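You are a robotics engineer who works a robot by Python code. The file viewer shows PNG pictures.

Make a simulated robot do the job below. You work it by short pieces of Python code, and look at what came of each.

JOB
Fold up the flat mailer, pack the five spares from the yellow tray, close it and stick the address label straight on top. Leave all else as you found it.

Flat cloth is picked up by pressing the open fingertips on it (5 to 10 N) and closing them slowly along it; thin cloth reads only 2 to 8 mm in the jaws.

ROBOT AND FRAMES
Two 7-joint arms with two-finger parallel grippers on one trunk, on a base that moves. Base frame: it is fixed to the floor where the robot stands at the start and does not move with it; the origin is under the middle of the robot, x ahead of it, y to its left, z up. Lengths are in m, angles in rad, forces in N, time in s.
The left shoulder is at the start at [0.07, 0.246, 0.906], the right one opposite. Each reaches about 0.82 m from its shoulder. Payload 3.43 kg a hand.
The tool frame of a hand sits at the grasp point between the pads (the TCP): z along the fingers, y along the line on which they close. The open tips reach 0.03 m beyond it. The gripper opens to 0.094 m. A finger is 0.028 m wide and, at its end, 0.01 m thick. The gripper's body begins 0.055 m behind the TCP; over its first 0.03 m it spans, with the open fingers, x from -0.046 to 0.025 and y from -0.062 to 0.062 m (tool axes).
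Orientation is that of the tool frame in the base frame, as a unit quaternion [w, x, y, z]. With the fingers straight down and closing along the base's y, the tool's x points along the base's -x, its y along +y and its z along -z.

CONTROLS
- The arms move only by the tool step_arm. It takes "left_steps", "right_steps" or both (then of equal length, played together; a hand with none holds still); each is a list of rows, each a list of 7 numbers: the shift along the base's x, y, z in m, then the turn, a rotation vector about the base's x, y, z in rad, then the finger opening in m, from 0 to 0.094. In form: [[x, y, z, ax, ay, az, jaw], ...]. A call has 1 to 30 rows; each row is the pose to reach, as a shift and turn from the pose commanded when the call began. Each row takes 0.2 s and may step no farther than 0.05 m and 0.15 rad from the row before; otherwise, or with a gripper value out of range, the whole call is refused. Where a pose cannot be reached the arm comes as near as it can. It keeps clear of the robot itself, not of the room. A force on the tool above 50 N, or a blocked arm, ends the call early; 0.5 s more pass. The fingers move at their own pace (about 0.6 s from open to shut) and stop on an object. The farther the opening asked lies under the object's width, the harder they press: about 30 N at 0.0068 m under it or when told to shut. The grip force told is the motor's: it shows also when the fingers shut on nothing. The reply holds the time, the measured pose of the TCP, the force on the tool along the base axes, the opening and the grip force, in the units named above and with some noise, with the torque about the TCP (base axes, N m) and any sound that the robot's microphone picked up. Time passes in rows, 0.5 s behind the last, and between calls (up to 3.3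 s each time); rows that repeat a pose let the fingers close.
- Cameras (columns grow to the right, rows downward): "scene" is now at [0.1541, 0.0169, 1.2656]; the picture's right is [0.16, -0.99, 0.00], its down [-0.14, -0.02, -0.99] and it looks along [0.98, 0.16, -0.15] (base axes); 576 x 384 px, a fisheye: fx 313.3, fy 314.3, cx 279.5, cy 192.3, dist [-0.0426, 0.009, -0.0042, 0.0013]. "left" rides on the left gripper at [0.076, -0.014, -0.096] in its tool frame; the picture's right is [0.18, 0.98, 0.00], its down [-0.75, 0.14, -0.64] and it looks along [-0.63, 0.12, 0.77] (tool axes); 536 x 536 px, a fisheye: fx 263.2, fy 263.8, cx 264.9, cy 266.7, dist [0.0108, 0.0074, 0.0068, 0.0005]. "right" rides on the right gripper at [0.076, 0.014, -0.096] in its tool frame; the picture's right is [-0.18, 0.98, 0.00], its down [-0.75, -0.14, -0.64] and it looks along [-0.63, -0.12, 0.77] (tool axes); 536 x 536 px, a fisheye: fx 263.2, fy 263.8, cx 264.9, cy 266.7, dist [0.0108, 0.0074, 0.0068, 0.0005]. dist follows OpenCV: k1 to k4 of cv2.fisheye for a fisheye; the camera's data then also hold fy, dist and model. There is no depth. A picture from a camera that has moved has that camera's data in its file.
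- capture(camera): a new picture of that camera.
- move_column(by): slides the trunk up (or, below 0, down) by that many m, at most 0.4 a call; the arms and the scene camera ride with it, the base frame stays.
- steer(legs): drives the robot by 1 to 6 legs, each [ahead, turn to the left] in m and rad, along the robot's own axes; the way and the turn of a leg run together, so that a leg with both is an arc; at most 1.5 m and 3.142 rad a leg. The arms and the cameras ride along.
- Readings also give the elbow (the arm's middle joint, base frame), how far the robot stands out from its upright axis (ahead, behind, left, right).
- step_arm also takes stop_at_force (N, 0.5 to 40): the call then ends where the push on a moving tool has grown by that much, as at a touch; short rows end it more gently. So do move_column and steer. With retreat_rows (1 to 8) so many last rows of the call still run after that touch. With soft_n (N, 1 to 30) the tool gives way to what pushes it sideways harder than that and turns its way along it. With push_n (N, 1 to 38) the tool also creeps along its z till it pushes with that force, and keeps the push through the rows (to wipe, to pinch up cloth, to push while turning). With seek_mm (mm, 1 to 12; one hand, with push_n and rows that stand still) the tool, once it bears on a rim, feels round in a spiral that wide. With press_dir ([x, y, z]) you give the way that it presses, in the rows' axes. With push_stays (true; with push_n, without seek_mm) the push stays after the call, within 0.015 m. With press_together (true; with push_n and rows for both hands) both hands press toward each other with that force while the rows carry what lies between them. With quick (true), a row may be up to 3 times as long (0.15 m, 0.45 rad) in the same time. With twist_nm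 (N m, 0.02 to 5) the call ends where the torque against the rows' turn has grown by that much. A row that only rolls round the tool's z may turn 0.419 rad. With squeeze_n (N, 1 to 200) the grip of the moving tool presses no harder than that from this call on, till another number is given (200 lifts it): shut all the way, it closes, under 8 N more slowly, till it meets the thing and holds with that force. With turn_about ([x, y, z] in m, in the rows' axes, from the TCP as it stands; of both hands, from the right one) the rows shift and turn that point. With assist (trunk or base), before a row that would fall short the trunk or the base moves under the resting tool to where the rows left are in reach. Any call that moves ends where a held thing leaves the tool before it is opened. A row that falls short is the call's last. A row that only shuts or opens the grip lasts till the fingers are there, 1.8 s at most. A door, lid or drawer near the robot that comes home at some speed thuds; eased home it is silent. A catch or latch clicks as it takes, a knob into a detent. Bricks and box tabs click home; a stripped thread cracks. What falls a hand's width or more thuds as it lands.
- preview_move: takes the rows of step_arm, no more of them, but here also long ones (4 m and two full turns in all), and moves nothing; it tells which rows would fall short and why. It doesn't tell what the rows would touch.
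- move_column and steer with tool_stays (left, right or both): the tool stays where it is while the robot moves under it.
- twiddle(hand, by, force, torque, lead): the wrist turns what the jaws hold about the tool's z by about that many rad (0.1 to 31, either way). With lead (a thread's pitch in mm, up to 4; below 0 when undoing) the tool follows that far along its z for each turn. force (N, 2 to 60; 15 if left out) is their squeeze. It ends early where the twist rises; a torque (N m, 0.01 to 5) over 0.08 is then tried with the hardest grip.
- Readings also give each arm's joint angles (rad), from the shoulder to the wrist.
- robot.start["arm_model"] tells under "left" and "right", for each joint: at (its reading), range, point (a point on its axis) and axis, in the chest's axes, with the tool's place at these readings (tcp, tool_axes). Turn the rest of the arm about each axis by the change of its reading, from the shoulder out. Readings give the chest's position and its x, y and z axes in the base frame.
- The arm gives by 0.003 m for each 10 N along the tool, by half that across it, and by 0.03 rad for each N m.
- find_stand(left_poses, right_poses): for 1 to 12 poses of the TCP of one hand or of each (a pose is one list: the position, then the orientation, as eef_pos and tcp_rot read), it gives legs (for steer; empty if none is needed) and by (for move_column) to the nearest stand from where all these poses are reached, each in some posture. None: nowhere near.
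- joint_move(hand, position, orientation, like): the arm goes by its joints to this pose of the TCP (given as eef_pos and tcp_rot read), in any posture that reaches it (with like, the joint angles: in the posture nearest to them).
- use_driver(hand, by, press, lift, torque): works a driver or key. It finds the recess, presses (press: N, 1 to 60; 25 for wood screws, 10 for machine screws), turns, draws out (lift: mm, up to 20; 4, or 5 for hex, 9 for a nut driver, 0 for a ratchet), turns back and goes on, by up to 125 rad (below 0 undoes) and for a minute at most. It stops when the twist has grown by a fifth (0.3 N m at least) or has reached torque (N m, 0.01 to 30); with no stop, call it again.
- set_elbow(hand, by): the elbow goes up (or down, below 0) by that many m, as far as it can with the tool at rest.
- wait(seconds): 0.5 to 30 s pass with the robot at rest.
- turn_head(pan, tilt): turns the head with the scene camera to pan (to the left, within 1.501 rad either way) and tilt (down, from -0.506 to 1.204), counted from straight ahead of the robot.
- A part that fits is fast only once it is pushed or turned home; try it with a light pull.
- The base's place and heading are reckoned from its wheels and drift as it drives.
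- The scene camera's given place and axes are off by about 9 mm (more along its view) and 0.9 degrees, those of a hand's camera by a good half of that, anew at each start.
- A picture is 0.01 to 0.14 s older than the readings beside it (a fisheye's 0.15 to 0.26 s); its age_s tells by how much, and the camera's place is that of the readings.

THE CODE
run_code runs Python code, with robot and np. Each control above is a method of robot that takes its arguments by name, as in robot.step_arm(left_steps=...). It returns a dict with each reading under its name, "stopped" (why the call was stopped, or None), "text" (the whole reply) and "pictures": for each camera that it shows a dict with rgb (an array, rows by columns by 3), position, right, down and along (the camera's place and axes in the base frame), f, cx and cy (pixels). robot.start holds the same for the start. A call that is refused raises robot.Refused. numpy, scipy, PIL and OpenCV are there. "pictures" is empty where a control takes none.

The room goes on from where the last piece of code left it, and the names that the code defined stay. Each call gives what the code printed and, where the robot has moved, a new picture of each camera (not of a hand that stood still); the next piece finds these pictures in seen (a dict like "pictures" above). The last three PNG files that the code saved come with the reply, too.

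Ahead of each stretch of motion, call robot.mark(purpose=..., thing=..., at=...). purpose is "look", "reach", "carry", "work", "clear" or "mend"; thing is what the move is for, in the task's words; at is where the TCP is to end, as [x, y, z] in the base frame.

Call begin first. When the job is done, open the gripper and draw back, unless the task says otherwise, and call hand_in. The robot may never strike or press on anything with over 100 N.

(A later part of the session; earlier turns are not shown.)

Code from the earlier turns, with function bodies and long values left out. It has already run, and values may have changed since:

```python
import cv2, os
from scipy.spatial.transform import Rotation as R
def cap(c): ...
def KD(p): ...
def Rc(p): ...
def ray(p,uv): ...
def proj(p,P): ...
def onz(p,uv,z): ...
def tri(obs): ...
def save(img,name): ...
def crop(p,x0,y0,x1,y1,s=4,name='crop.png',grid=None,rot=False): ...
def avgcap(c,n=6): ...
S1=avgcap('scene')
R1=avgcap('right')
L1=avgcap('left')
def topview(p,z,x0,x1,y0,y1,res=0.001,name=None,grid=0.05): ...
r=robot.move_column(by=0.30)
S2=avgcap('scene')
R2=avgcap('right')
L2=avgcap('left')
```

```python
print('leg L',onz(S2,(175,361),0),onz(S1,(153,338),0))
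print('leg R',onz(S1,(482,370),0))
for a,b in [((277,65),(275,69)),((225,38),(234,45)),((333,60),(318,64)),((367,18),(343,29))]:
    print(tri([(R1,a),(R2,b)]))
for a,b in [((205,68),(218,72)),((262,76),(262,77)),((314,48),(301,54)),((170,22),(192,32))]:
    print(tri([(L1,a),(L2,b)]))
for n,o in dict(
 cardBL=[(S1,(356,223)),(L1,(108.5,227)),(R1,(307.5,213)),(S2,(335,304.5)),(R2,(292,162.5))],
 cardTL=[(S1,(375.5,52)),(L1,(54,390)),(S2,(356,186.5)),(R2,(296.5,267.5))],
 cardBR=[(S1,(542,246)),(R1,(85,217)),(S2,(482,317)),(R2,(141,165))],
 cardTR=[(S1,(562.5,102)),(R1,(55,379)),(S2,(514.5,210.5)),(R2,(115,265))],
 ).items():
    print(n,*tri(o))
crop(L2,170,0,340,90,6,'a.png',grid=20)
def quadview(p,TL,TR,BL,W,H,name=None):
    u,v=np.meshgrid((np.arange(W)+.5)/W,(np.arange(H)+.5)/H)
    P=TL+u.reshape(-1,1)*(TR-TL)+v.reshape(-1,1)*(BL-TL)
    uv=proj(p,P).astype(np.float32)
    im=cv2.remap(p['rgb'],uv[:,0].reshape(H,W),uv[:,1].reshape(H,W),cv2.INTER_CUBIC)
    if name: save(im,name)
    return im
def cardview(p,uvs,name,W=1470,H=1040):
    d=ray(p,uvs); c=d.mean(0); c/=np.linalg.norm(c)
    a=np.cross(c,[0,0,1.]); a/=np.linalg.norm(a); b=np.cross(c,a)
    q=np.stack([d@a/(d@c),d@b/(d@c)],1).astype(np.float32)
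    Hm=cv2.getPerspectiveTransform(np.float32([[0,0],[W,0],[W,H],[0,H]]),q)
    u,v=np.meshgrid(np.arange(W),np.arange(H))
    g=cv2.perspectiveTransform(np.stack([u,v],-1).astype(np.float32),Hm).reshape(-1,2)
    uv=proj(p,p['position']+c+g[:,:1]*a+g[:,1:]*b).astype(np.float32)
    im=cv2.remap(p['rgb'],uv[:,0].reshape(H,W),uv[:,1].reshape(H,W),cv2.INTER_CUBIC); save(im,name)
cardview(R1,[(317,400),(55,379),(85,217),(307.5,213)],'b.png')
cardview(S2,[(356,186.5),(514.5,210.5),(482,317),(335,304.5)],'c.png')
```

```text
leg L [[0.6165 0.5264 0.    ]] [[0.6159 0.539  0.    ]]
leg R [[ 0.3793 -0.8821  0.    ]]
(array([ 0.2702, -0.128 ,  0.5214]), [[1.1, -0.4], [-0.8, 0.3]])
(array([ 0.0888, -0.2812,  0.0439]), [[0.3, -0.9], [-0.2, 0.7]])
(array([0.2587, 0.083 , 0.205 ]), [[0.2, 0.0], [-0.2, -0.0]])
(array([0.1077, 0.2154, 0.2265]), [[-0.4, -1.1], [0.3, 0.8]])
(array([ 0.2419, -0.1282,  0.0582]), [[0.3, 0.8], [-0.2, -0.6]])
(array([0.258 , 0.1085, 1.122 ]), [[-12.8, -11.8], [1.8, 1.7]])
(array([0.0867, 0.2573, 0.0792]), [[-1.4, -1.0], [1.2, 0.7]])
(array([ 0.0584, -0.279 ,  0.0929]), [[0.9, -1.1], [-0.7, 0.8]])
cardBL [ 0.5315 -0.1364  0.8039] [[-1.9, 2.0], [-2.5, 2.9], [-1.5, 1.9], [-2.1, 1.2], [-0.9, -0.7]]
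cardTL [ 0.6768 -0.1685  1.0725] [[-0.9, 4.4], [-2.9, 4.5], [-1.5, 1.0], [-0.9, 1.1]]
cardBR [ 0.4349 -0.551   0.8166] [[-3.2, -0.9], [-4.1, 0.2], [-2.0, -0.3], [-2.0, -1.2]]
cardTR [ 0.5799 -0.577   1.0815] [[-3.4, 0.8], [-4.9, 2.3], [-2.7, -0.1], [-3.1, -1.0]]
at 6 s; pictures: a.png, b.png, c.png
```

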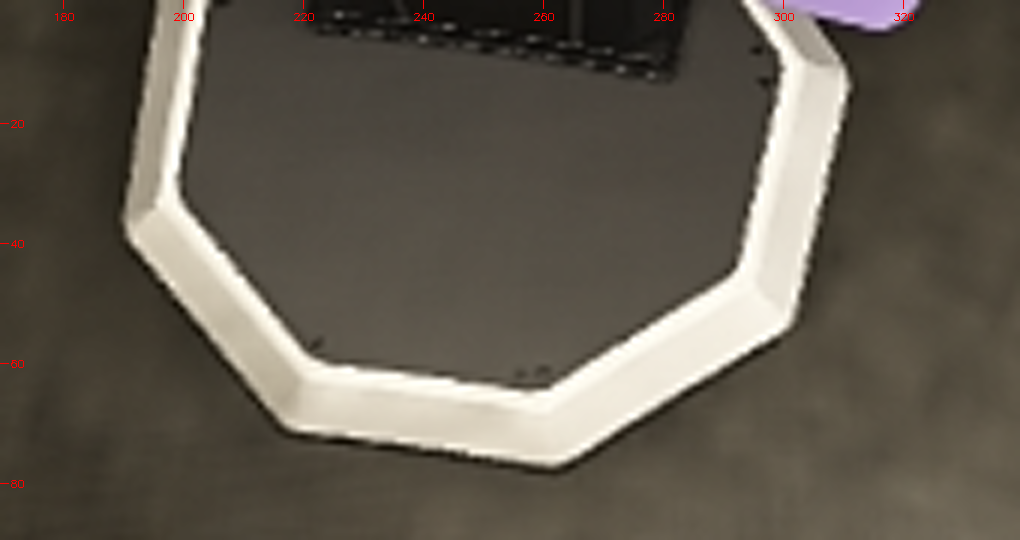

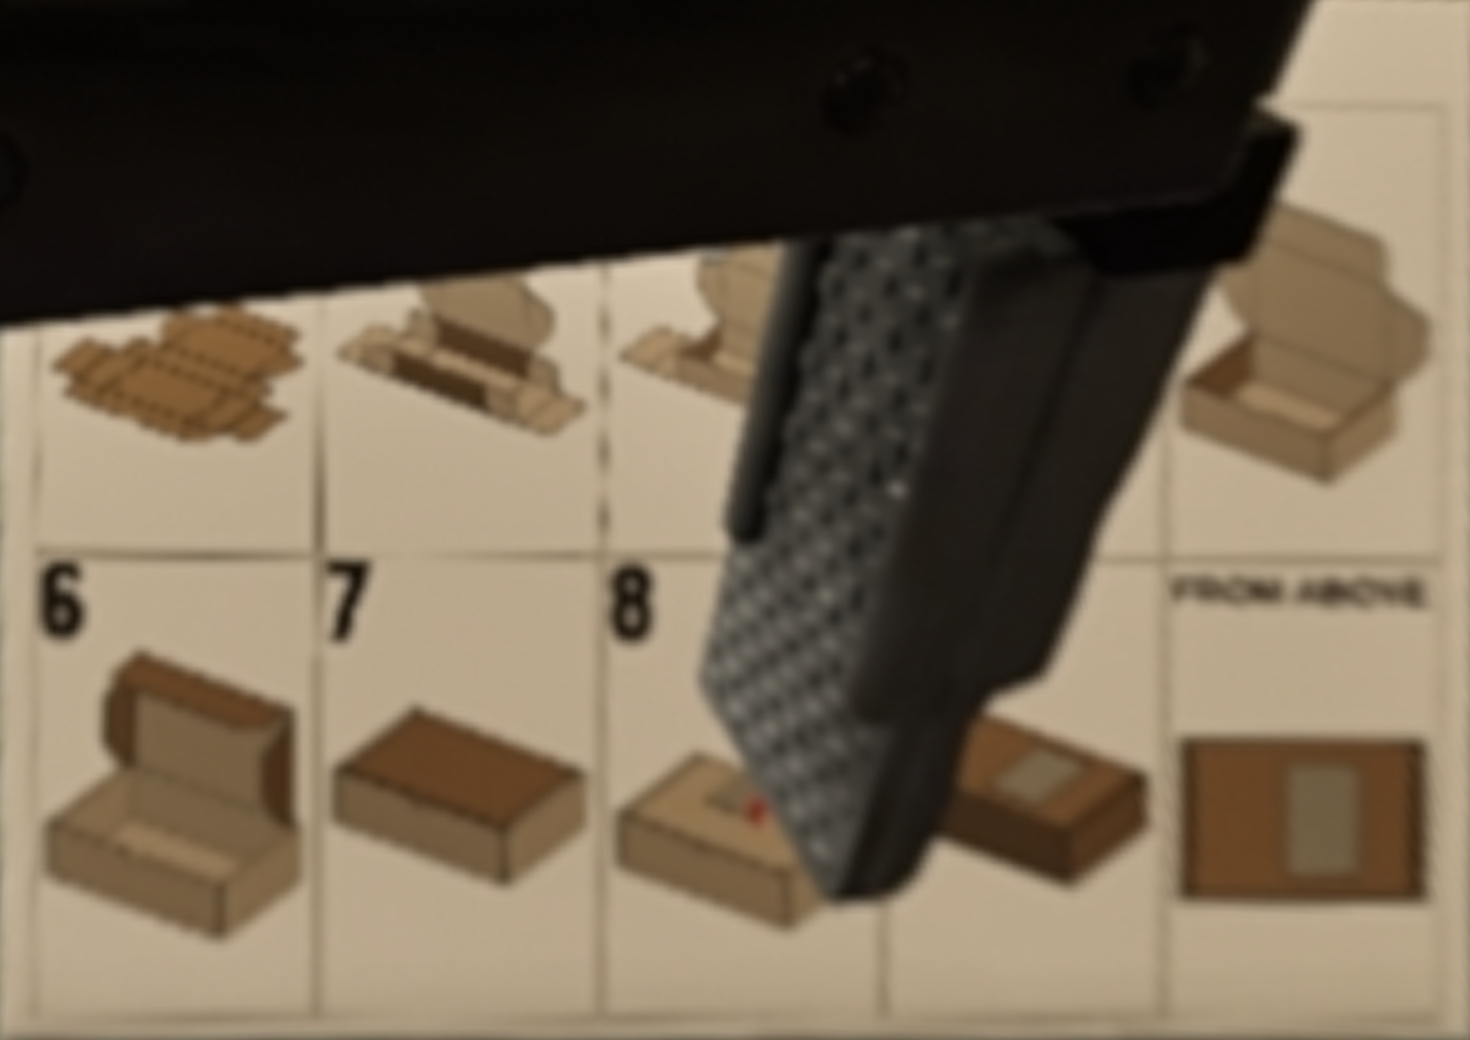

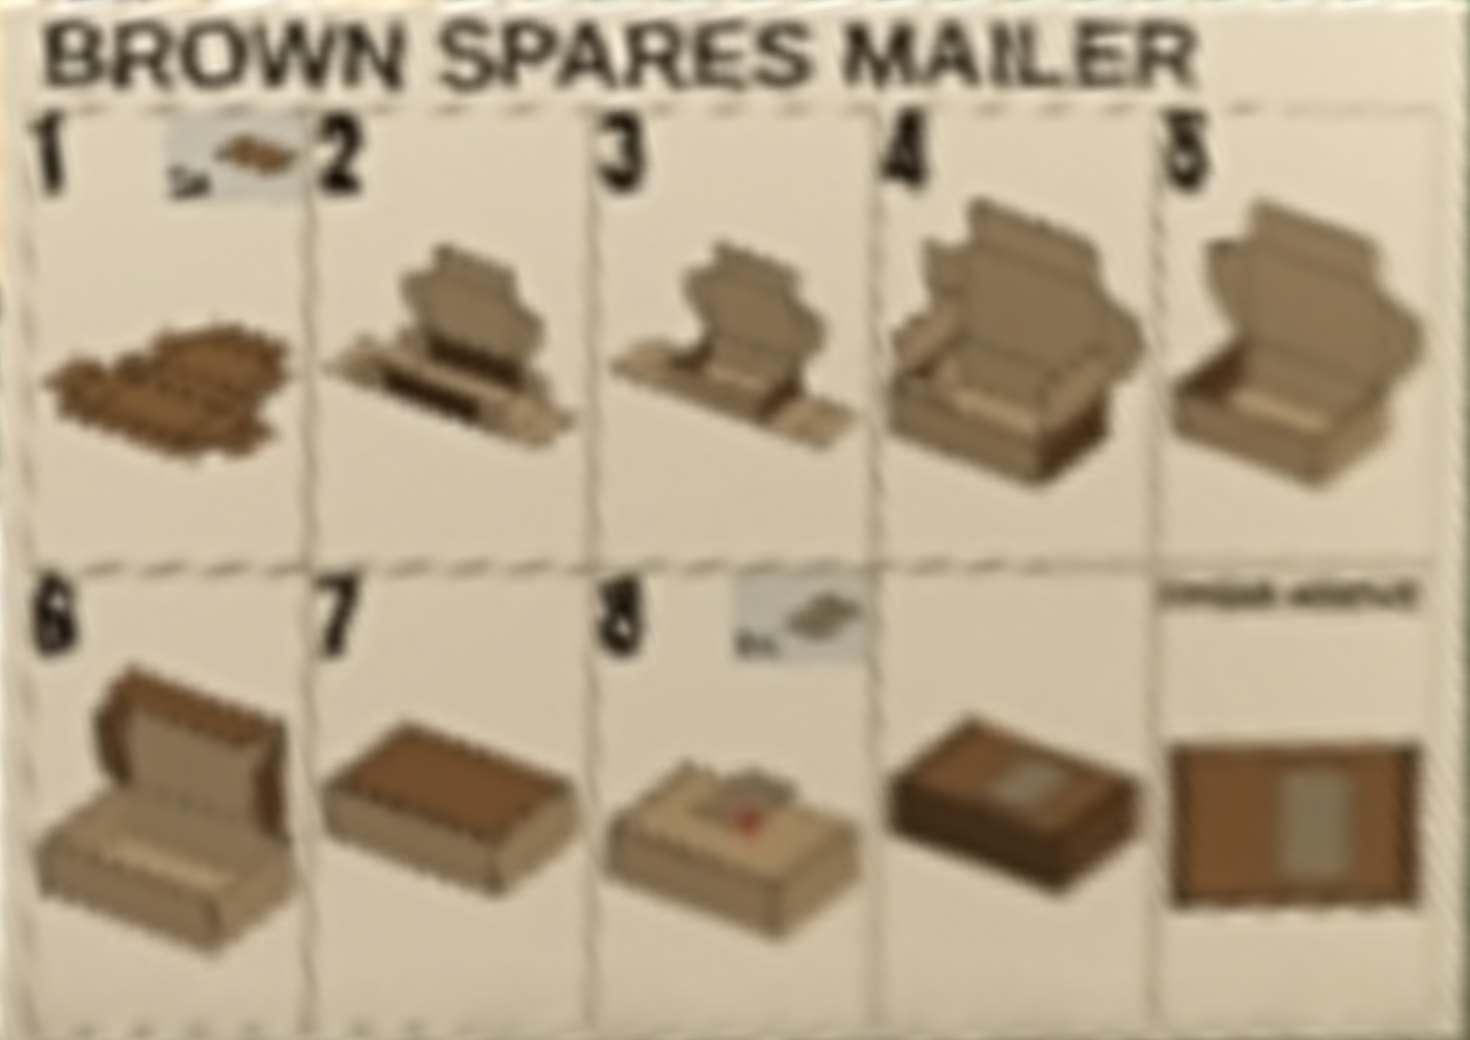

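```python
AM=robot.start['arm_model']
def rv(v): return R.from_rotvec(v).as_matrix()
def q2m(q): return R.from_quat([q[1],q[2],q[3],q[0]]).as_matrix()
def m2q(M):
    x,y,z,w=R.from_matrix(M).as_quat(); return [w,x,y,z]
def Rz(a): return rv([0,0,a])
def Rx(a): return rv([a,0,0])
def Ry(a): return rv([0,a,0])
D=np.pi/180
def rod(a,t):
    K=np.array([[0,-a[2],a[1]],[a[2],0,-a[0]],[-a[1],a[0],0]]); return np.eye(3)+np.sin(t)*K+(1-np.cos(t))*K@K
_A={h:dict(at=np.array(AM[h]['at']),rng=np.array(AM[h]['range']),pt=np.array(AM[h]['point']),ax=np.array(AM[h]['axis'])/np.linalg.norm(AM[h]['axis'],axis=1)[:,None],tcp=np.array(AM[h]['tcp']),T=R.from_matrix(np.array(AM[h]['tool_axes']).T).as_matrix()) for h in ('left','right')}
def fk(h,q):
    m=_A[h]; M=np.eye(3); t=np.zeros(3); pts=[];axs=[]
    for i in range(7):
        pts.append(M@m['pt'][i]+t); axs.append(M@m['ax'][i])
        Ri=rod(m['ax'][i],q[i]-m['at'][i]); t=t+M@(m['pt'][i]-Ri@m['pt'][i]); M=M@Ri
    return M@m['tcp']+t, M@m['T'], np.array(pts), np.array(axs)
def ik(h,p,M,q0,it=80):
    q=np.array(q0,float); rng=_A[h]['rng']
    for k in range(it):
        P,Mq,pts,axs=fk(h,q)
        e=np.r_[p-P,0.2*R.from_matrix(M@Mq.T).as_rotvec()]
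        if np.linalg.norm(e)<2e-4: break
        J=np.vstack([np.cross(axs,P-pts).T,0.2*axs.T])
        dq=J.T@np.linalg.solve(J@J.T+1e-4*np.eye(6),e)
        lim=((q<=rng[:,0]+.011)&(dq<0))|((q>=rng[:,1]-.011)&(dq>0))
        if lim.any():
            J[:,lim]=0; dq=J.T@np.linalg.solve(J@J.T+1e-4*np.eye(6),e)
        dq*=min(1,0.3/max(1e-9,np.abs(dq).max()))
        q=np.clip(q+dq,rng[:,0]+.01,rng[:,1]-.01)
    return q,np.linalg.norm(e)
def ikall(h,p,M,n=30):
    rs=np.random.RandomState(0); out=[]
    for i in range(n):
        q,e=ik(h,p,M,rs.uniform(_A[h]['rng'][:,0],_A[h]['rng'][:,1]))
        if e<1e-3: out.append(q)
    return out
DOWN=np.diag([-1.,1,-1])
for h,s in (('left',1),('right',-1)):
  for yaw in (0,90,-90,180):
    qs=ikall(h,np.array([0.42,0.08*s,0.84-1.2]),Rz(yaw*D)@DOWN,24)
    qs=[q for q in qs]
    qs.sort(key=lambda q:(np.sign(q[5]),fk(h,q)[2][3][2]))
    print(h,yaw)
    for q in qs[::max(1,len(qs)//7)]: print('   ',q.round(2),fk(h,q)[2][3].round(2))
topview(S2,0.808,0.55,1.25,-0.05,0.65,0.0007,'a.png',0.05)
topview(L2,0.808,0.55,1.25,-0.05,0.65,0.0007,'b.png',0.05)
```

```text
left 0
    [ 0.24  0.14  2.56  1.86 -1.81 -2.6   1.72] [ 0.16  0.27 -0.27]
    [ 1.6   0.5   1.05  1.86 -1.35 -1.26  1.74] [ 0.34  0.36 -0.01]
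    [ 2.23 -0.39  0.25  1.85  0.2  -0.37  0.45] [0.3  0.13 0.14]
    [ 2.21 -0.34  0.27  1.85  0.02 -0.37  0.6 ] [0.3  0.14 0.14]
    [ 0.7   0.53  2.03  1.85  0.14  2.1  -2.75] [ 0.25  0.37 -0.19]
    [ 1.04  0.61  1.66  1.85  0.53  1.79 -2.45] [ 0.29  0.39 -0.13]
    [ 1.68  0.45  0.96  1.86  1.18  1.17 -2.07] [0.34 0.35 0.01]
left 90
    [ 0.24  0.14  2.56  1.86 -1.81 -2.6  -2.99] [ 0.16  0.27 -0.27]
    [ 1.12  0.61  1.57  1.86 -1.47 -1.72 -2.91] [ 0.3   0.39 -0.11]
    [ 1.66  0.46  0.98  1.86 -1.33 -1.2  -2.99] [0.34 0.35 0.01]
    [ 2.06  0.04  0.51  1.85 -0.93 -0.61  2.98] [0.34 0.24 0.11]
    [ 0.76  0.55  1.97  1.85  0.21  2.04 -1.12] [ 0.26  0.37 -0.18]
    [ 1.08  0.61  1.61  1.85  0.58  1.75 -0.85] [ 0.3   0.39 -0.12]
    [ 1.55  0.52  1.1   1.85  1.04  1.31 -0.56] [ 0.33  0.37 -0.02]
    [ 1.99  0.14  0.59  1.86  1.71  0.73 -0.43] [0.34 0.27 0.1 ]
left -90
    [ 0.24  0.14  2.56  1.86 -1.81 -2.6   0.15] [ 0.16  0.27 -0.27]
    [ 1.02  0.6   1.68  1.86 -1.5  -1.81  0.24] [ 0.29  0.39 -0.13]
    [ 1.54  0.52  1.11  1.86 -1.37 -1.33  0.18] [ 0.33  0.37 -0.02]
    [ 1.59  0.5   1.06  1.86 -1.35 -1.28  0.17] [ 0.34  0.36 -0.01]
    [ 2.23 -0.39  0.25  1.85  0.2  -0.37 -1.12] [0.3  0.13 0.14]
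    [0.61 0.48 2.12 1.85 0.01 2.19 1.85] [ 0.24  0.36 -0.21]
    [1.18 0.61 1.5  1.86 0.67 1.67 2.36] [ 0.3   0.39 -0.1 ]
    [1.29 0.6  1.38 1.86 0.78 1.57 2.43] [ 0.31  0.38 -0.08]
    [1.58 0.51 1.07 1.86 1.07 1.29 2.59] [ 0.34  0.36 -0.01]
    [1.87 0.29 0.74 1.86 1.45 0.92 2.71] [0.35 0.31 0.06]
    [ 2.18 -0.25  0.32  1.86  2.65  0.39  2.24] [0.31 0.17 0.14]
left 180
    [ 0.64  0.5   2.09  1.86 -1.59 -2.16 -1.32] [ 0.24  0.36 -0.2 ]
    [ 1.29  0.6   1.39  1.86 -1.44 -1.57 -1.35] [ 0.31  0.38 -0.08]
    [ 2.05  0.04  0.51  1.85 -0.94 -0.61 -1.73] [0.34 0.24 0.11]
    [ 2.22 -0.39  0.25  1.85  0.18 -0.37 -2.68] [0.3  0.13 0.14]
    [0.92 0.59 1.78 1.86 0.41 1.89 0.6 ] [ 0.28  0.38 -0.15]
    [1.2  0.61 1.48 1.85 0.69 1.65 0.8 ] [ 0.31  0.39 -0.09]
    [1.61 0.49 1.04 1.85 1.1  1.26 1.04] [ 0.34  0.36 -0.01]
    [ 2.18 -0.24  0.33  1.86  2.63  0.39  0.68] [0.31 0.17 0.14]
right 0
    [ 0.24  0.14  2.56  1.85 -1.81 -2.6   1.72] [ 0.16 -0.27 -0.27]
    [ 1.6   0.5   1.04  1.86 -1.35 -1.26  1.74] [ 0.34 -0.36 -0.01]
    [ 2.23 -0.39  0.25  1.86  0.2  -0.37  0.45] [ 0.3  -0.13  0.14]
    [ 2.21 -0.34  0.27  1.86  0.01 -0.36  0.6 ] [ 0.3  -0.14  0.14]
    [ 0.69  0.52  2.03  1.85  0.13  2.11 -2.76] [ 0.25 -0.37 -0.19]
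    [ 1.04  0.61  1.66  1.85  0.53  1.79 -2.45] [ 0.29 -0.39 -0.13]
    [ 1.68  0.45  0.96  1.85  1.18  1.17 -2.07] [ 0.34 -0.35  0.01]
right 90
    [ 0.24  0.14  2.56  1.86 -1.81 -2.6   0.15] [ 0.16 -0.27 -0.27]
    [ 1.02  0.6   1.68  1.86 -1.5  -1.81  0.24] [ 0.29 -0.39 -0.13]
    [ 1.54  0.52  1.11  1.86 -1.37 -1.33  0.18] [ 0.33 -0.37 -0.02]
    [ 1.59  0.5   1.06  1.86 -1.35 -1.28  0.17] [ 0.34 -0.36 -0.01]
    [ 2.23 -0.39  0.25  1.86  0.2  -0.37 -1.12] [ 0.3  -0.13  0.14]
    [0.61 0.48 2.12 1.86 0.01 2.19 1.86] [ 0.24 -0.36 -0.21]
    [1.18 0.61 1.5  1.86 0.67 1.66 2.36] [ 0.3  -0.39 -0.1 ]
    [1.29 0.6  1.38 1.86 0.78 1.56 2.43] [ 0.31 -0.38 -0.08]
    [1.58 0.51 1.07 1.86 1.07 1.29 2.59] [ 0.34 -0.36 -0.01]
    [1.87 0.29 0.74 1.86 1.45 0.92 2.71] [ 0.35 -0.31  0.06]
    [ 2.18 -0.26  0.32  1.85  2.67  0.39  2.22] [ 0.31 -0.16  0.14]
right -90
    [ 0.24  0.14  2.56  1.86 -1.81 -2.6  -2.99] [ 0.16 -0.27 -0.27]
    [ 1.18  0.61  1.51  1.86 -1.46 -1.67 -2.92] [ 0.3  -0.39 -0.1 ]
    [ 1.66  0.46  0.98  1.86 -1.33 -1.2  -2.99] [ 0.34 -0.35  0.01]
    [ 2.06  0.04  0.51  1.86 -0.93 -0.61  2.98] [ 0.34 -0.24  0.11]
    [ 0.76  0.55  1.96  1.86  0.21  2.04 -1.12] [ 0.26 -0.37 -0.18]
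    [ 1.08  0.61  1.61  1.86  0.58  1.75 -0.85] [ 0.3  -0.39 -0.12]
    [ 1.55  0.52  1.1   1.85  1.04  1.31 -0.56] [ 0.33 -0.37 -0.02]
    [ 1.99  0.14  0.59  1.85  1.71  0.73 -0.43] [ 0.34 -0.27  0.1 ]
right 180
    [ 0.64  0.5   2.09  1.86 -1.59 -2.16 -1.32] [ 0.24 -0.36 -0.2 ]
    [ 1.3   0.59  1.37  1.86 -1.44 -1.56 -1.36] [ 0.32 -0.38 -0.07]
    [ 2.05  0.05  0.52  1.86 -0.95 -0.62 -1.72] [ 0.34 -0.25  0.11]
    [ 2.23 -0.39  0.25  1.86  0.18 -0.36 -2.68] [ 0.3  -0.13  0.14]
    [0.92 0.59 1.78 1.86 0.41 1.89 0.6 ] [ 0.28 -0.38 -0.15]
    [1.2  0.61 1.48 1.86 0.69 1.65 0.81] [ 0.31 -0.39 -0.09]
    [1.61 0.49 1.04 1.86 1.1  1.26 1.04] [ 0.34 -0.36 -0.01]
    [ 2.18 -0.24  0.33  1.86  2.63  0.39  0.68] [ 0.31 -0.17  0.14]
at 6 s; pictures: a.png, b.png
```

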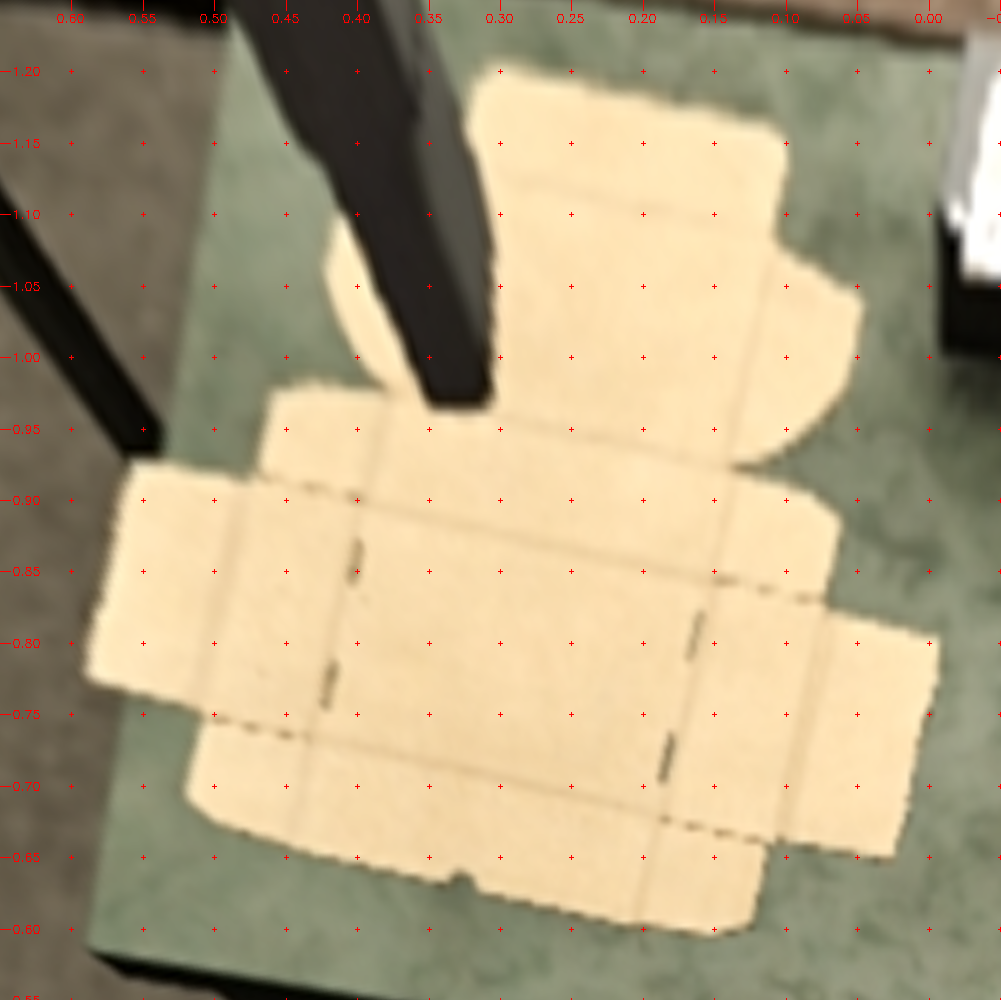

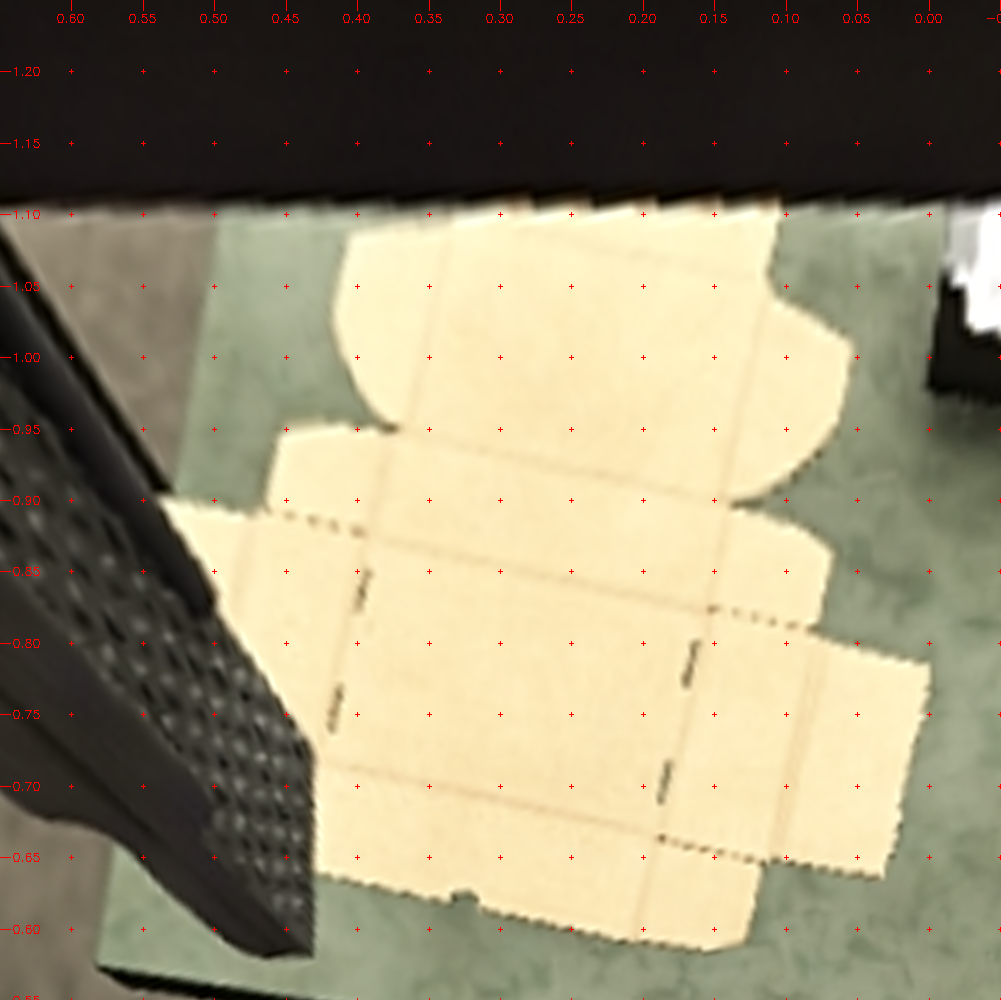

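```python
from scipy.optimize import least_squares
def legsim(p,legs):
    x,y,h=p
    for s,t in legs:
        c=s*np.sinc(t/2/np.pi); x+=c*np.cos(h+t/2); y+=c*np.sin(h+t/2); h+=t
    return np.array([x,y,h])
def planlegs(p0,p1,a=0.08,b=0.08,guess=None):
    ang=np.arctan2(p1[1]-p0[1],p1[0]-p0[0])-p0[2]
    f=lambda v:[[a,v[0]],[v[1],0.0],[b,v[2]]]
    s=least_squares(lambda v:legsim(p0,f(v))-np.array(p1),guess or [ang,0.3,p1[2]-p0[2]-ang])
    return [[float(u) for u in l] for l in f(s.x)]
legs=planlegs(r['robot x, y, heading'],[0.333,0.303,-12*D]); print(legs)
robot.mark(purpose="reach", thing="flat mailer", at=[0.69,0.35,1.376])
r=robot.steer(legs=legs); print(r['text'])
S3=avgcap('scene'); R3=avgcap('right'); L3=avgcap('left'); ST3=r
```

```text
[[0.08, 0.9040804263150216], [0.30959934008770973, 0.0], [0.08, -1.1155199365543411]]
clock: 13.4
left_eef_pos: [0.6832, 0.3535, 1.3762]
left_tcp_rot: [0.0, 0.105, 0.994, 0.0]
left_contact_force: [-1.3, 0.2, -0.6]
left_moment: [0.03, -0.01, 0.03]
left_finger_gap: 0.0941
left_gripper_force: 0.0
left_joint angles: [2.751, 0.609, 1.271, 1.667, 1.628, 2.429, -2.997]
left_elbow: [0.5826, 0.6481, 1.4353]
right_eef_pos: [0.6651, 0.0457, 1.4064]
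right_tcp_rot: [0.001, 0.104, 0.995, 0.001]
right_contact_force: [0.3, -0.1, -0.6]
right_moment: [0.01, 0.03, -0.03]
right_finger_gap: 0.094
right_gripper_force: 0.1
right_joint angles: [2.964, 0.501, 0.841, 1.466, 0.447, -2.438, 1.625]
right_elbow: [0.3827, -0.0855, 1.4633]
trunk travel left (down, up): [-0.786, 0.054]
robot x, y, heading: [0.329, 0.3035, -0.213]
stands out: [0.436, 0.272, 0.462, 0.447]
chest position: [0.3296, 0.3029, 1.206]
chest axes: [[0.9778, -0.2095, -0.0003], [0.2095, 0.9778, 0.0004], [0.0002, -0.0004, 1.0]]
head pan, tilt: [0.0, 0.702]
at 13 s; pictures: scene, right, left
```

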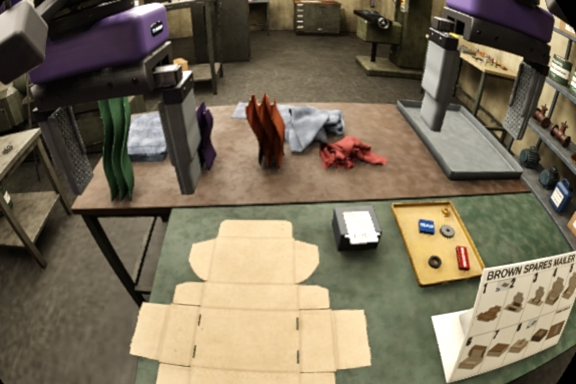

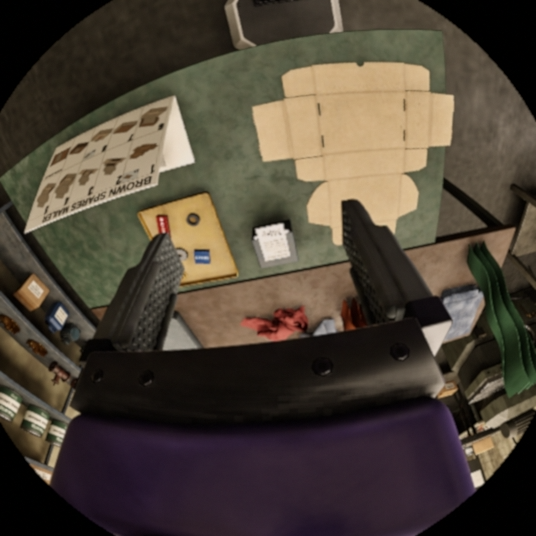

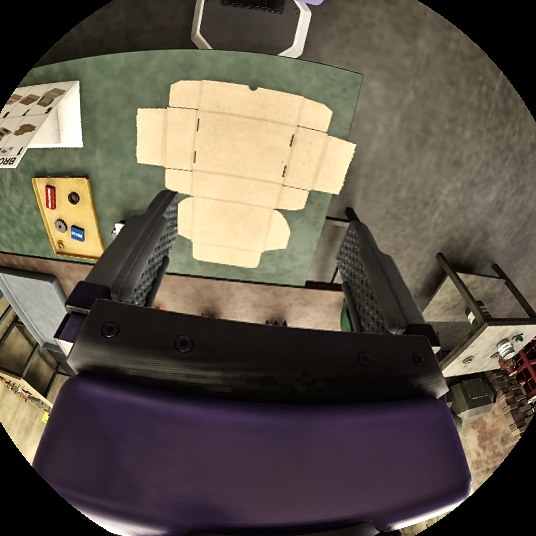

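```python
st=r
LOG=[]
def upd(r):
    global st; st=r; LOG.append({k:v for k,v in r.items() if k!='pictures'}); return r
def cur(h): return np.array(st[h+'_eef_pos']), q2m(st[h+'_tcp_rot'])
BO=np.array([0.775,0.288,0.808]); BH=-12*D
def B2W(p): return BO+Rz(BH)@np.array(p,float)
def W2B(p): return Rz(-BH)@(np.array(p,float)-BO)
def ori(yaw=0,lx=0,ly=0):
    # lx: wrist leans toward +X (deg); ly: wrist leans toward +Y (deg); in box frame
    return Rx(-ly*D)@Ry(lx*D)@Rz(yaw*D)@DOWN
def tip(p,M,off=(0,0,0.03)):
    # TCP pose (box frame) such that the tool point off lies at p
    return np.array(p,float)-M@np.array(off,float),M
def curB(h):
    p,M=cur(h); return W2B(p),Rz(-BH)@M
def show(r=None,hs=('left','right')):
    r=r or st
    print('t',r['clock'],'stopped:',r['stopped'])
    for h in hs:
        p,M=W2B(r[h+'_eef_pos']),Rz(-BH)@q2m(r[h+'_tcp_rot'])
        print(h,'tcp',p,'tip',p+M[:,2]*0.03,'z',M[:,2].round(3),'y',M[:,1].round(3),'F',(Rz(-BH)@r[h+'_contact_force']).round(1),'M',(Rz(-BH)@r[h+'_moment']).round(2),'gap',r[h+'_finger_gap'],r[h+'_gripper_force'])
        print('    q',r[h+'_joint angles'],'elb',W2B(r[h+'_elbow']).round(3))
    ex=[l for l in r['text'].split('\n') if not any(l.startswith(k) for k in ('clock','left_','right_','trunk travel','robot x','stands out','chest ','head pan'))]
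    if ex: print('  >>',' | '.join(ex))
from scipy.spatial.transform import Slerp
def dense(way,n=None,v=0.035,w=0.12,ease=True,smooth=0):
    # way: list of (p,M,jaw) incl. start; returns samples along it
    L=[max(np.linalg.norm(b[0]-a[0])/v,np.linalg.norm(R.from_matrix(b[1]@a[1].T).as_rotvec())/w,1e-3) for a,b in zip(way[:-1],way[1:])]
    S=np.r_[0,np.cumsum(L)]
    if n is None: n=int(np.ceil(S[-1]))+(1 if ease else 0)
    t=np.arange(1,n+1,dtype=float)
    if ease and n>=4:
        sp=np.ones(n); sp[0]=sp[-1]=0.5; t=np.cumsum(sp)
    t=t/t[-1]*S[-1]; t[-1]=S[-1]
    sl=Slerp(S,R.from_matrix([a[1] for a in way]))
    P=np.array([a[0] for a in way]); J=[a[2] for a in way]
    return [(np.array([np.interp(x,S,P[:,k]) for k in range(3)]),sl(x).as_matrix(),float(np.interp(x,S,J))) for x in t]
JAW={'left':0.094,'right':0.094}
def torows(h,samples,ref=None):
    p0,M0=ref or curB(h); Z=Rz(BH)
    return [[*map(float,Z@(p-p0)),*map(float,Z@R.from_matrix(M@M0.T).as_rotvec()),float(np.clip(j,0,0.094))] for p,M,j in samples]
def plan(left=None,right=None,n=None,hold=0,refs={},**kw):
    ways={h:[(*(refs.get(h) or curB(h)),JAW[h])]+[tuple(x) for x in w] for h,w in (('left',left),('right',right)) if w}
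    if n is None: n=max(len(dense(w,**kw)) for w in ways.values())
    out={}
    for h,w in ways.items():
        s=dense(w,n,**kw); out[h]=s+[s[-1]]*hold
    return out
def run(pl,refs={},quiet=False,**kw):
    a={h+'_steps':torows(h,s,refs.get(h)) for h,s in pl.items()}
    r=upd(robot.step_arm(**a,**kw))
    for h,s in pl.items(): JAW[h]=s[-1][2]
    if not quiet: show(r,tuple(pl))
    return r
def pre(pl,refs={}):
    r=robot.preview_move(**{h+'_steps':torows(h,s,refs.get(h)) for h,s in pl.items()}); print(r['text']); return r
def mark(purpose,thing,pB): robot.mark(purpose=purpose,thing=thing,at=[float(x) for x in B2W(pB)])
def chest():
    return np.array(st['chest position']),R.from_matrix(np.array(st['chest axes']).T).as_matrix()
def B2C(p,M):
    c,A=chest(); return A.T@(B2W(p)-c),A.T@Rz(BH)@M
def C2B(p):
    c,A=chest(); return W2B(c+A@p)
def track(h,samples,q=None,verbose=True):
    q=np.array(st[h+'_joint angles']) if q is None else q; out=[]
    for p,M,j in samples:
        q,e=ik(h,*B2C(p,M),q); out.append((q,e))
    if verbose:
        for i in sorted(set(list(range(0,len(out),max(1,len(out)//5)))+[len(out)-1])):
            q,e=out[i]; print(h,i,q.round(2),'err %.4f'%e,'elb',C2B(fk(h,q)[2][3]).round(2))
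    return out
show()
pR=(np.array([-0.11,0.0,0.17]),ori(90),0.094)
pl=plan(right=[pR]); print(len(pl['right']))
rr=pre(pl); print(rr.keys())
track('right',pl['right'])
pL=(np.array([0.0,0.2,0.19]),ori(-90,0,30))
qL,e=ik('left',*B2C(*pL),[1.7,0.6,1.0,1.8,-1.3,-1.2,0.2]); print(qL,e,C2B(fk('left',qL)[2][3]))
```

```text
t 13.4 stopped: None
left tcp [-0.1034  0.045   0.5682] tip [-0.1034  0.045   0.5382] z [ 0.  0. -1.] y [0.001 1.    0.   ] F [-1.3 -0.1 -0.6] M [ 0.03 -0.    0.03] gap 0.0941 0.0
    q [2.751, 0.609, 1.271, 1.667, 1.628, 2.429, -2.997] elb [-0.263  0.312  0.627]
right tcp [-0.0571 -0.2599  0.5984] tip [-0.0571 -0.2598  0.5684] z [ 0.002  0.002 -1.   ] y [-0.001  1.     0.002] F [ 0.3 -0.  -0.6] M [ 0.    0.03 -0.03] gap 0.094 0.1
    q [2.964, 0.501, 0.841, 1.466, 0.447, -2.438, 1.625] elb [-0.306 -0.447  0.655]
16
every row is in reach
dict_keys(['stopped', 'text', 'every row is in reach', 'pictures'])
right 0 [ 2.94  0.53  0.88  1.53  0.39 -2.38  1.58] err 0.0000 elb [-0.3  -0.45  0.65]
right 3 [ 2.76  0.6   1.08  1.8   0.08 -2.07  1.33] err 0.0000 elb [-0.26 -0.47  0.63]
right 6 [ 2.55  0.56  1.2   1.97 -0.19 -1.8   1.1 ] err 0.0000 elb [-0.22 -0.45  0.61]
right 9 [ 2.32  0.42  1.26  2.04 -0.46 -1.58  0.9 ] err 0.0000 elb [-0.16 -0.42  0.58]
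right 12 [ 2.1   0.23  1.26  2.   -0.74 -1.44  0.72] err 0.0000 elb [-0.12 -0.36  0.54]
right 15 [ 1.91  0.05  1.22  1.88 -0.94 -1.38  0.54] err 0.0000 elb [-0.09 -0.31  0.48]
[ 1.8557  1.4069  1.1399  1.9869 -0.726  -1.3663 -0.7485] 8.040271951359841e-05 [-0.2936  0.4493  0.4072]
at 13 s; pictures: scene
```

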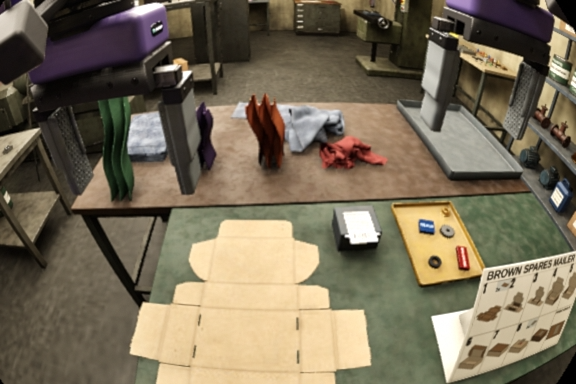

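```python
mark("reach","flat mailer, to hold its base down",pL[0])
upd(robot.turn_head(pan=0.1,tilt=1.05))
S4=avgcap('scene')
r=upd(robot.joint_move(hand='left',position=[float(x) for x in B2W(pL[0])],orientation=[float(x) for x in m2q(Rz(BH)@pL[1])],like=[1.86,1.2,1.14,1.99,-0.8,-1.3,-0.6]))
show()
mark("reach","front wall of the mailer",pR[0])
run(plan(right=[pR]))
S5=avgcap('scene'); R5=avgcap('right'); L5=avgcap('left'); ST5=st
```

```text
t 19.4 stopped: None
left tcp [0.     0.2005 0.1888] tip [0.     0.1854 0.1629] z [ 0.001 -0.503 -0.864] y [ 1.    -0.004  0.003] F [ 1.2 -0.  -1.1] M [-0.04 -0.02  0.01] gap 0.0941 0.0
    q [1.969, 1.398, 1.019, 1.986, -0.71, -1.346, -0.77] elb [-0.294  0.448  0.409]
right tcp [-0.0573 -0.2594  0.5985] tip [-0.0573 -0.2593  0.5685] z [ 0.002  0.002 -1.   ] y [-0.001  1.     0.002] F [ 0.5 -0.3 -0.4] M [-0.03  0.03 -0.02] gap 0.094 0.1
    q [2.965, 0.497, 0.84, 1.459, 0.456, -2.447, 1.627] elb [-0.305 -0.441  0.654]
t 23.2 stopped: None
right tcp [-0.1092  0.0004  0.1685] tip [-0.1092  0.0003  0.1385] z [ 0.    -0.003 -1.   ] y [-1.    -0.001 -0.   ] F [-0.5 -0.2  0. ] M [ 0.01 -0.02  0.01] gap 0.094 0.0
    q [1.806, 0.08, 1.297, 1.876, -0.976, -1.504, 0.602] elb [-0.083 -0.318  0.457]
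  >> right joints allow a turn about the tool's z of: [2.967, -4.189]
at 23 s; pictures: scene, right, left
```

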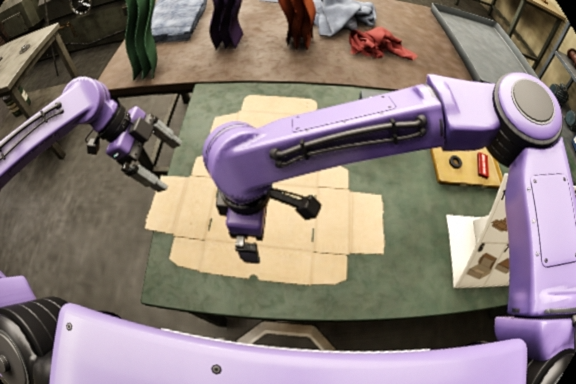

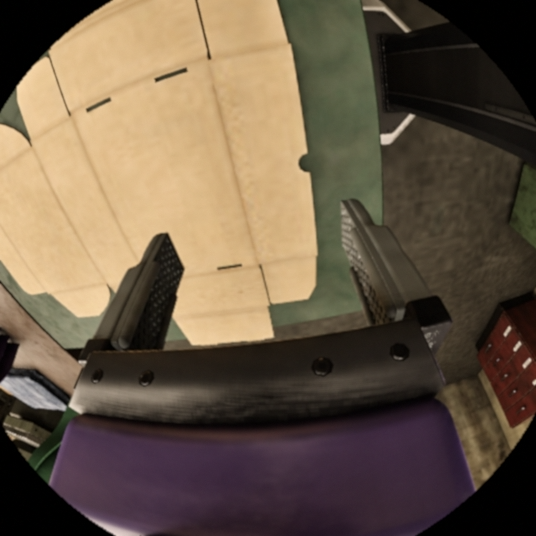

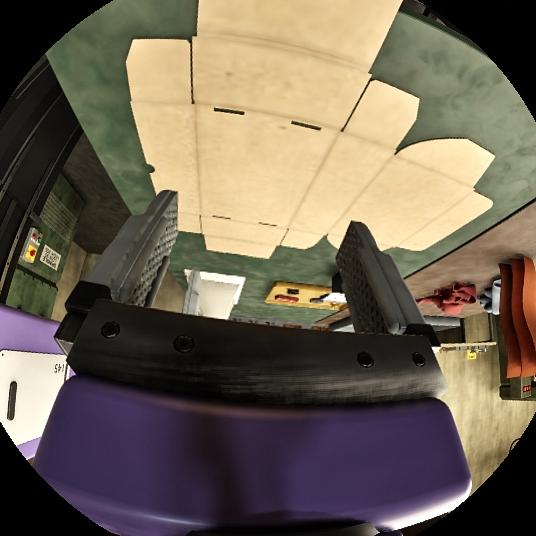

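```python
def topB(p,z,x0,x1,y0,y1,res=0.0006,name=None,grid=0.05):
    xs=np.arange(x1,x0,-res); ys=np.arange(y1,y0,-res)
    X,Y=np.meshgrid(xs,ys,indexing='ij')
    P=np.stack([X.ravel(),Y.ravel(),np.full(X.size,z)],1)@Rz(BH).T+BO
    uv=proj(p,P).astype(np.float32)
    im=cv2.remap(p['rgb'],uv[:,0].reshape(X.shape),uv[:,1].reshape(X.shape),cv2.INTER_CUBIC)
    if grid:
        for x in np.arange(np.ceil(x0/grid)*grid,x1,grid):
            r=int(round((x1-x)/res)); cv2.putText(im,'%.2f'%x,(2,r+4),0,0.4,(255,0,0),1)
            for y in np.arange(np.ceil(y0/grid)*grid,y1,grid):
                c=int(round((y1-y)/res)); cv2.drawMarker(im,(c,r),(255,0,0),cv2.MARKER_CROSS,5,1)
        for y in np.arange(np.ceil(y0/grid)*grid,y1,grid):
            c=int(round((y1-y)/res)); cv2.putText(im,'%.2f'%y,(c-15,12),0,0.4,(255,0,0),1)
    if name: save(im,name)
    return im
topB(L5,0,-0.2,0.44,-0.32,0.32,name='a.png');topB(R5,0,-0.2,0.44,-0.32,0.32,name='b.png');topB(S4,0,-0.2,0.44,-0.32,0.32,name='c.png')
```

```text
at 23 s; pictures: a.png, b.png, c.png
```

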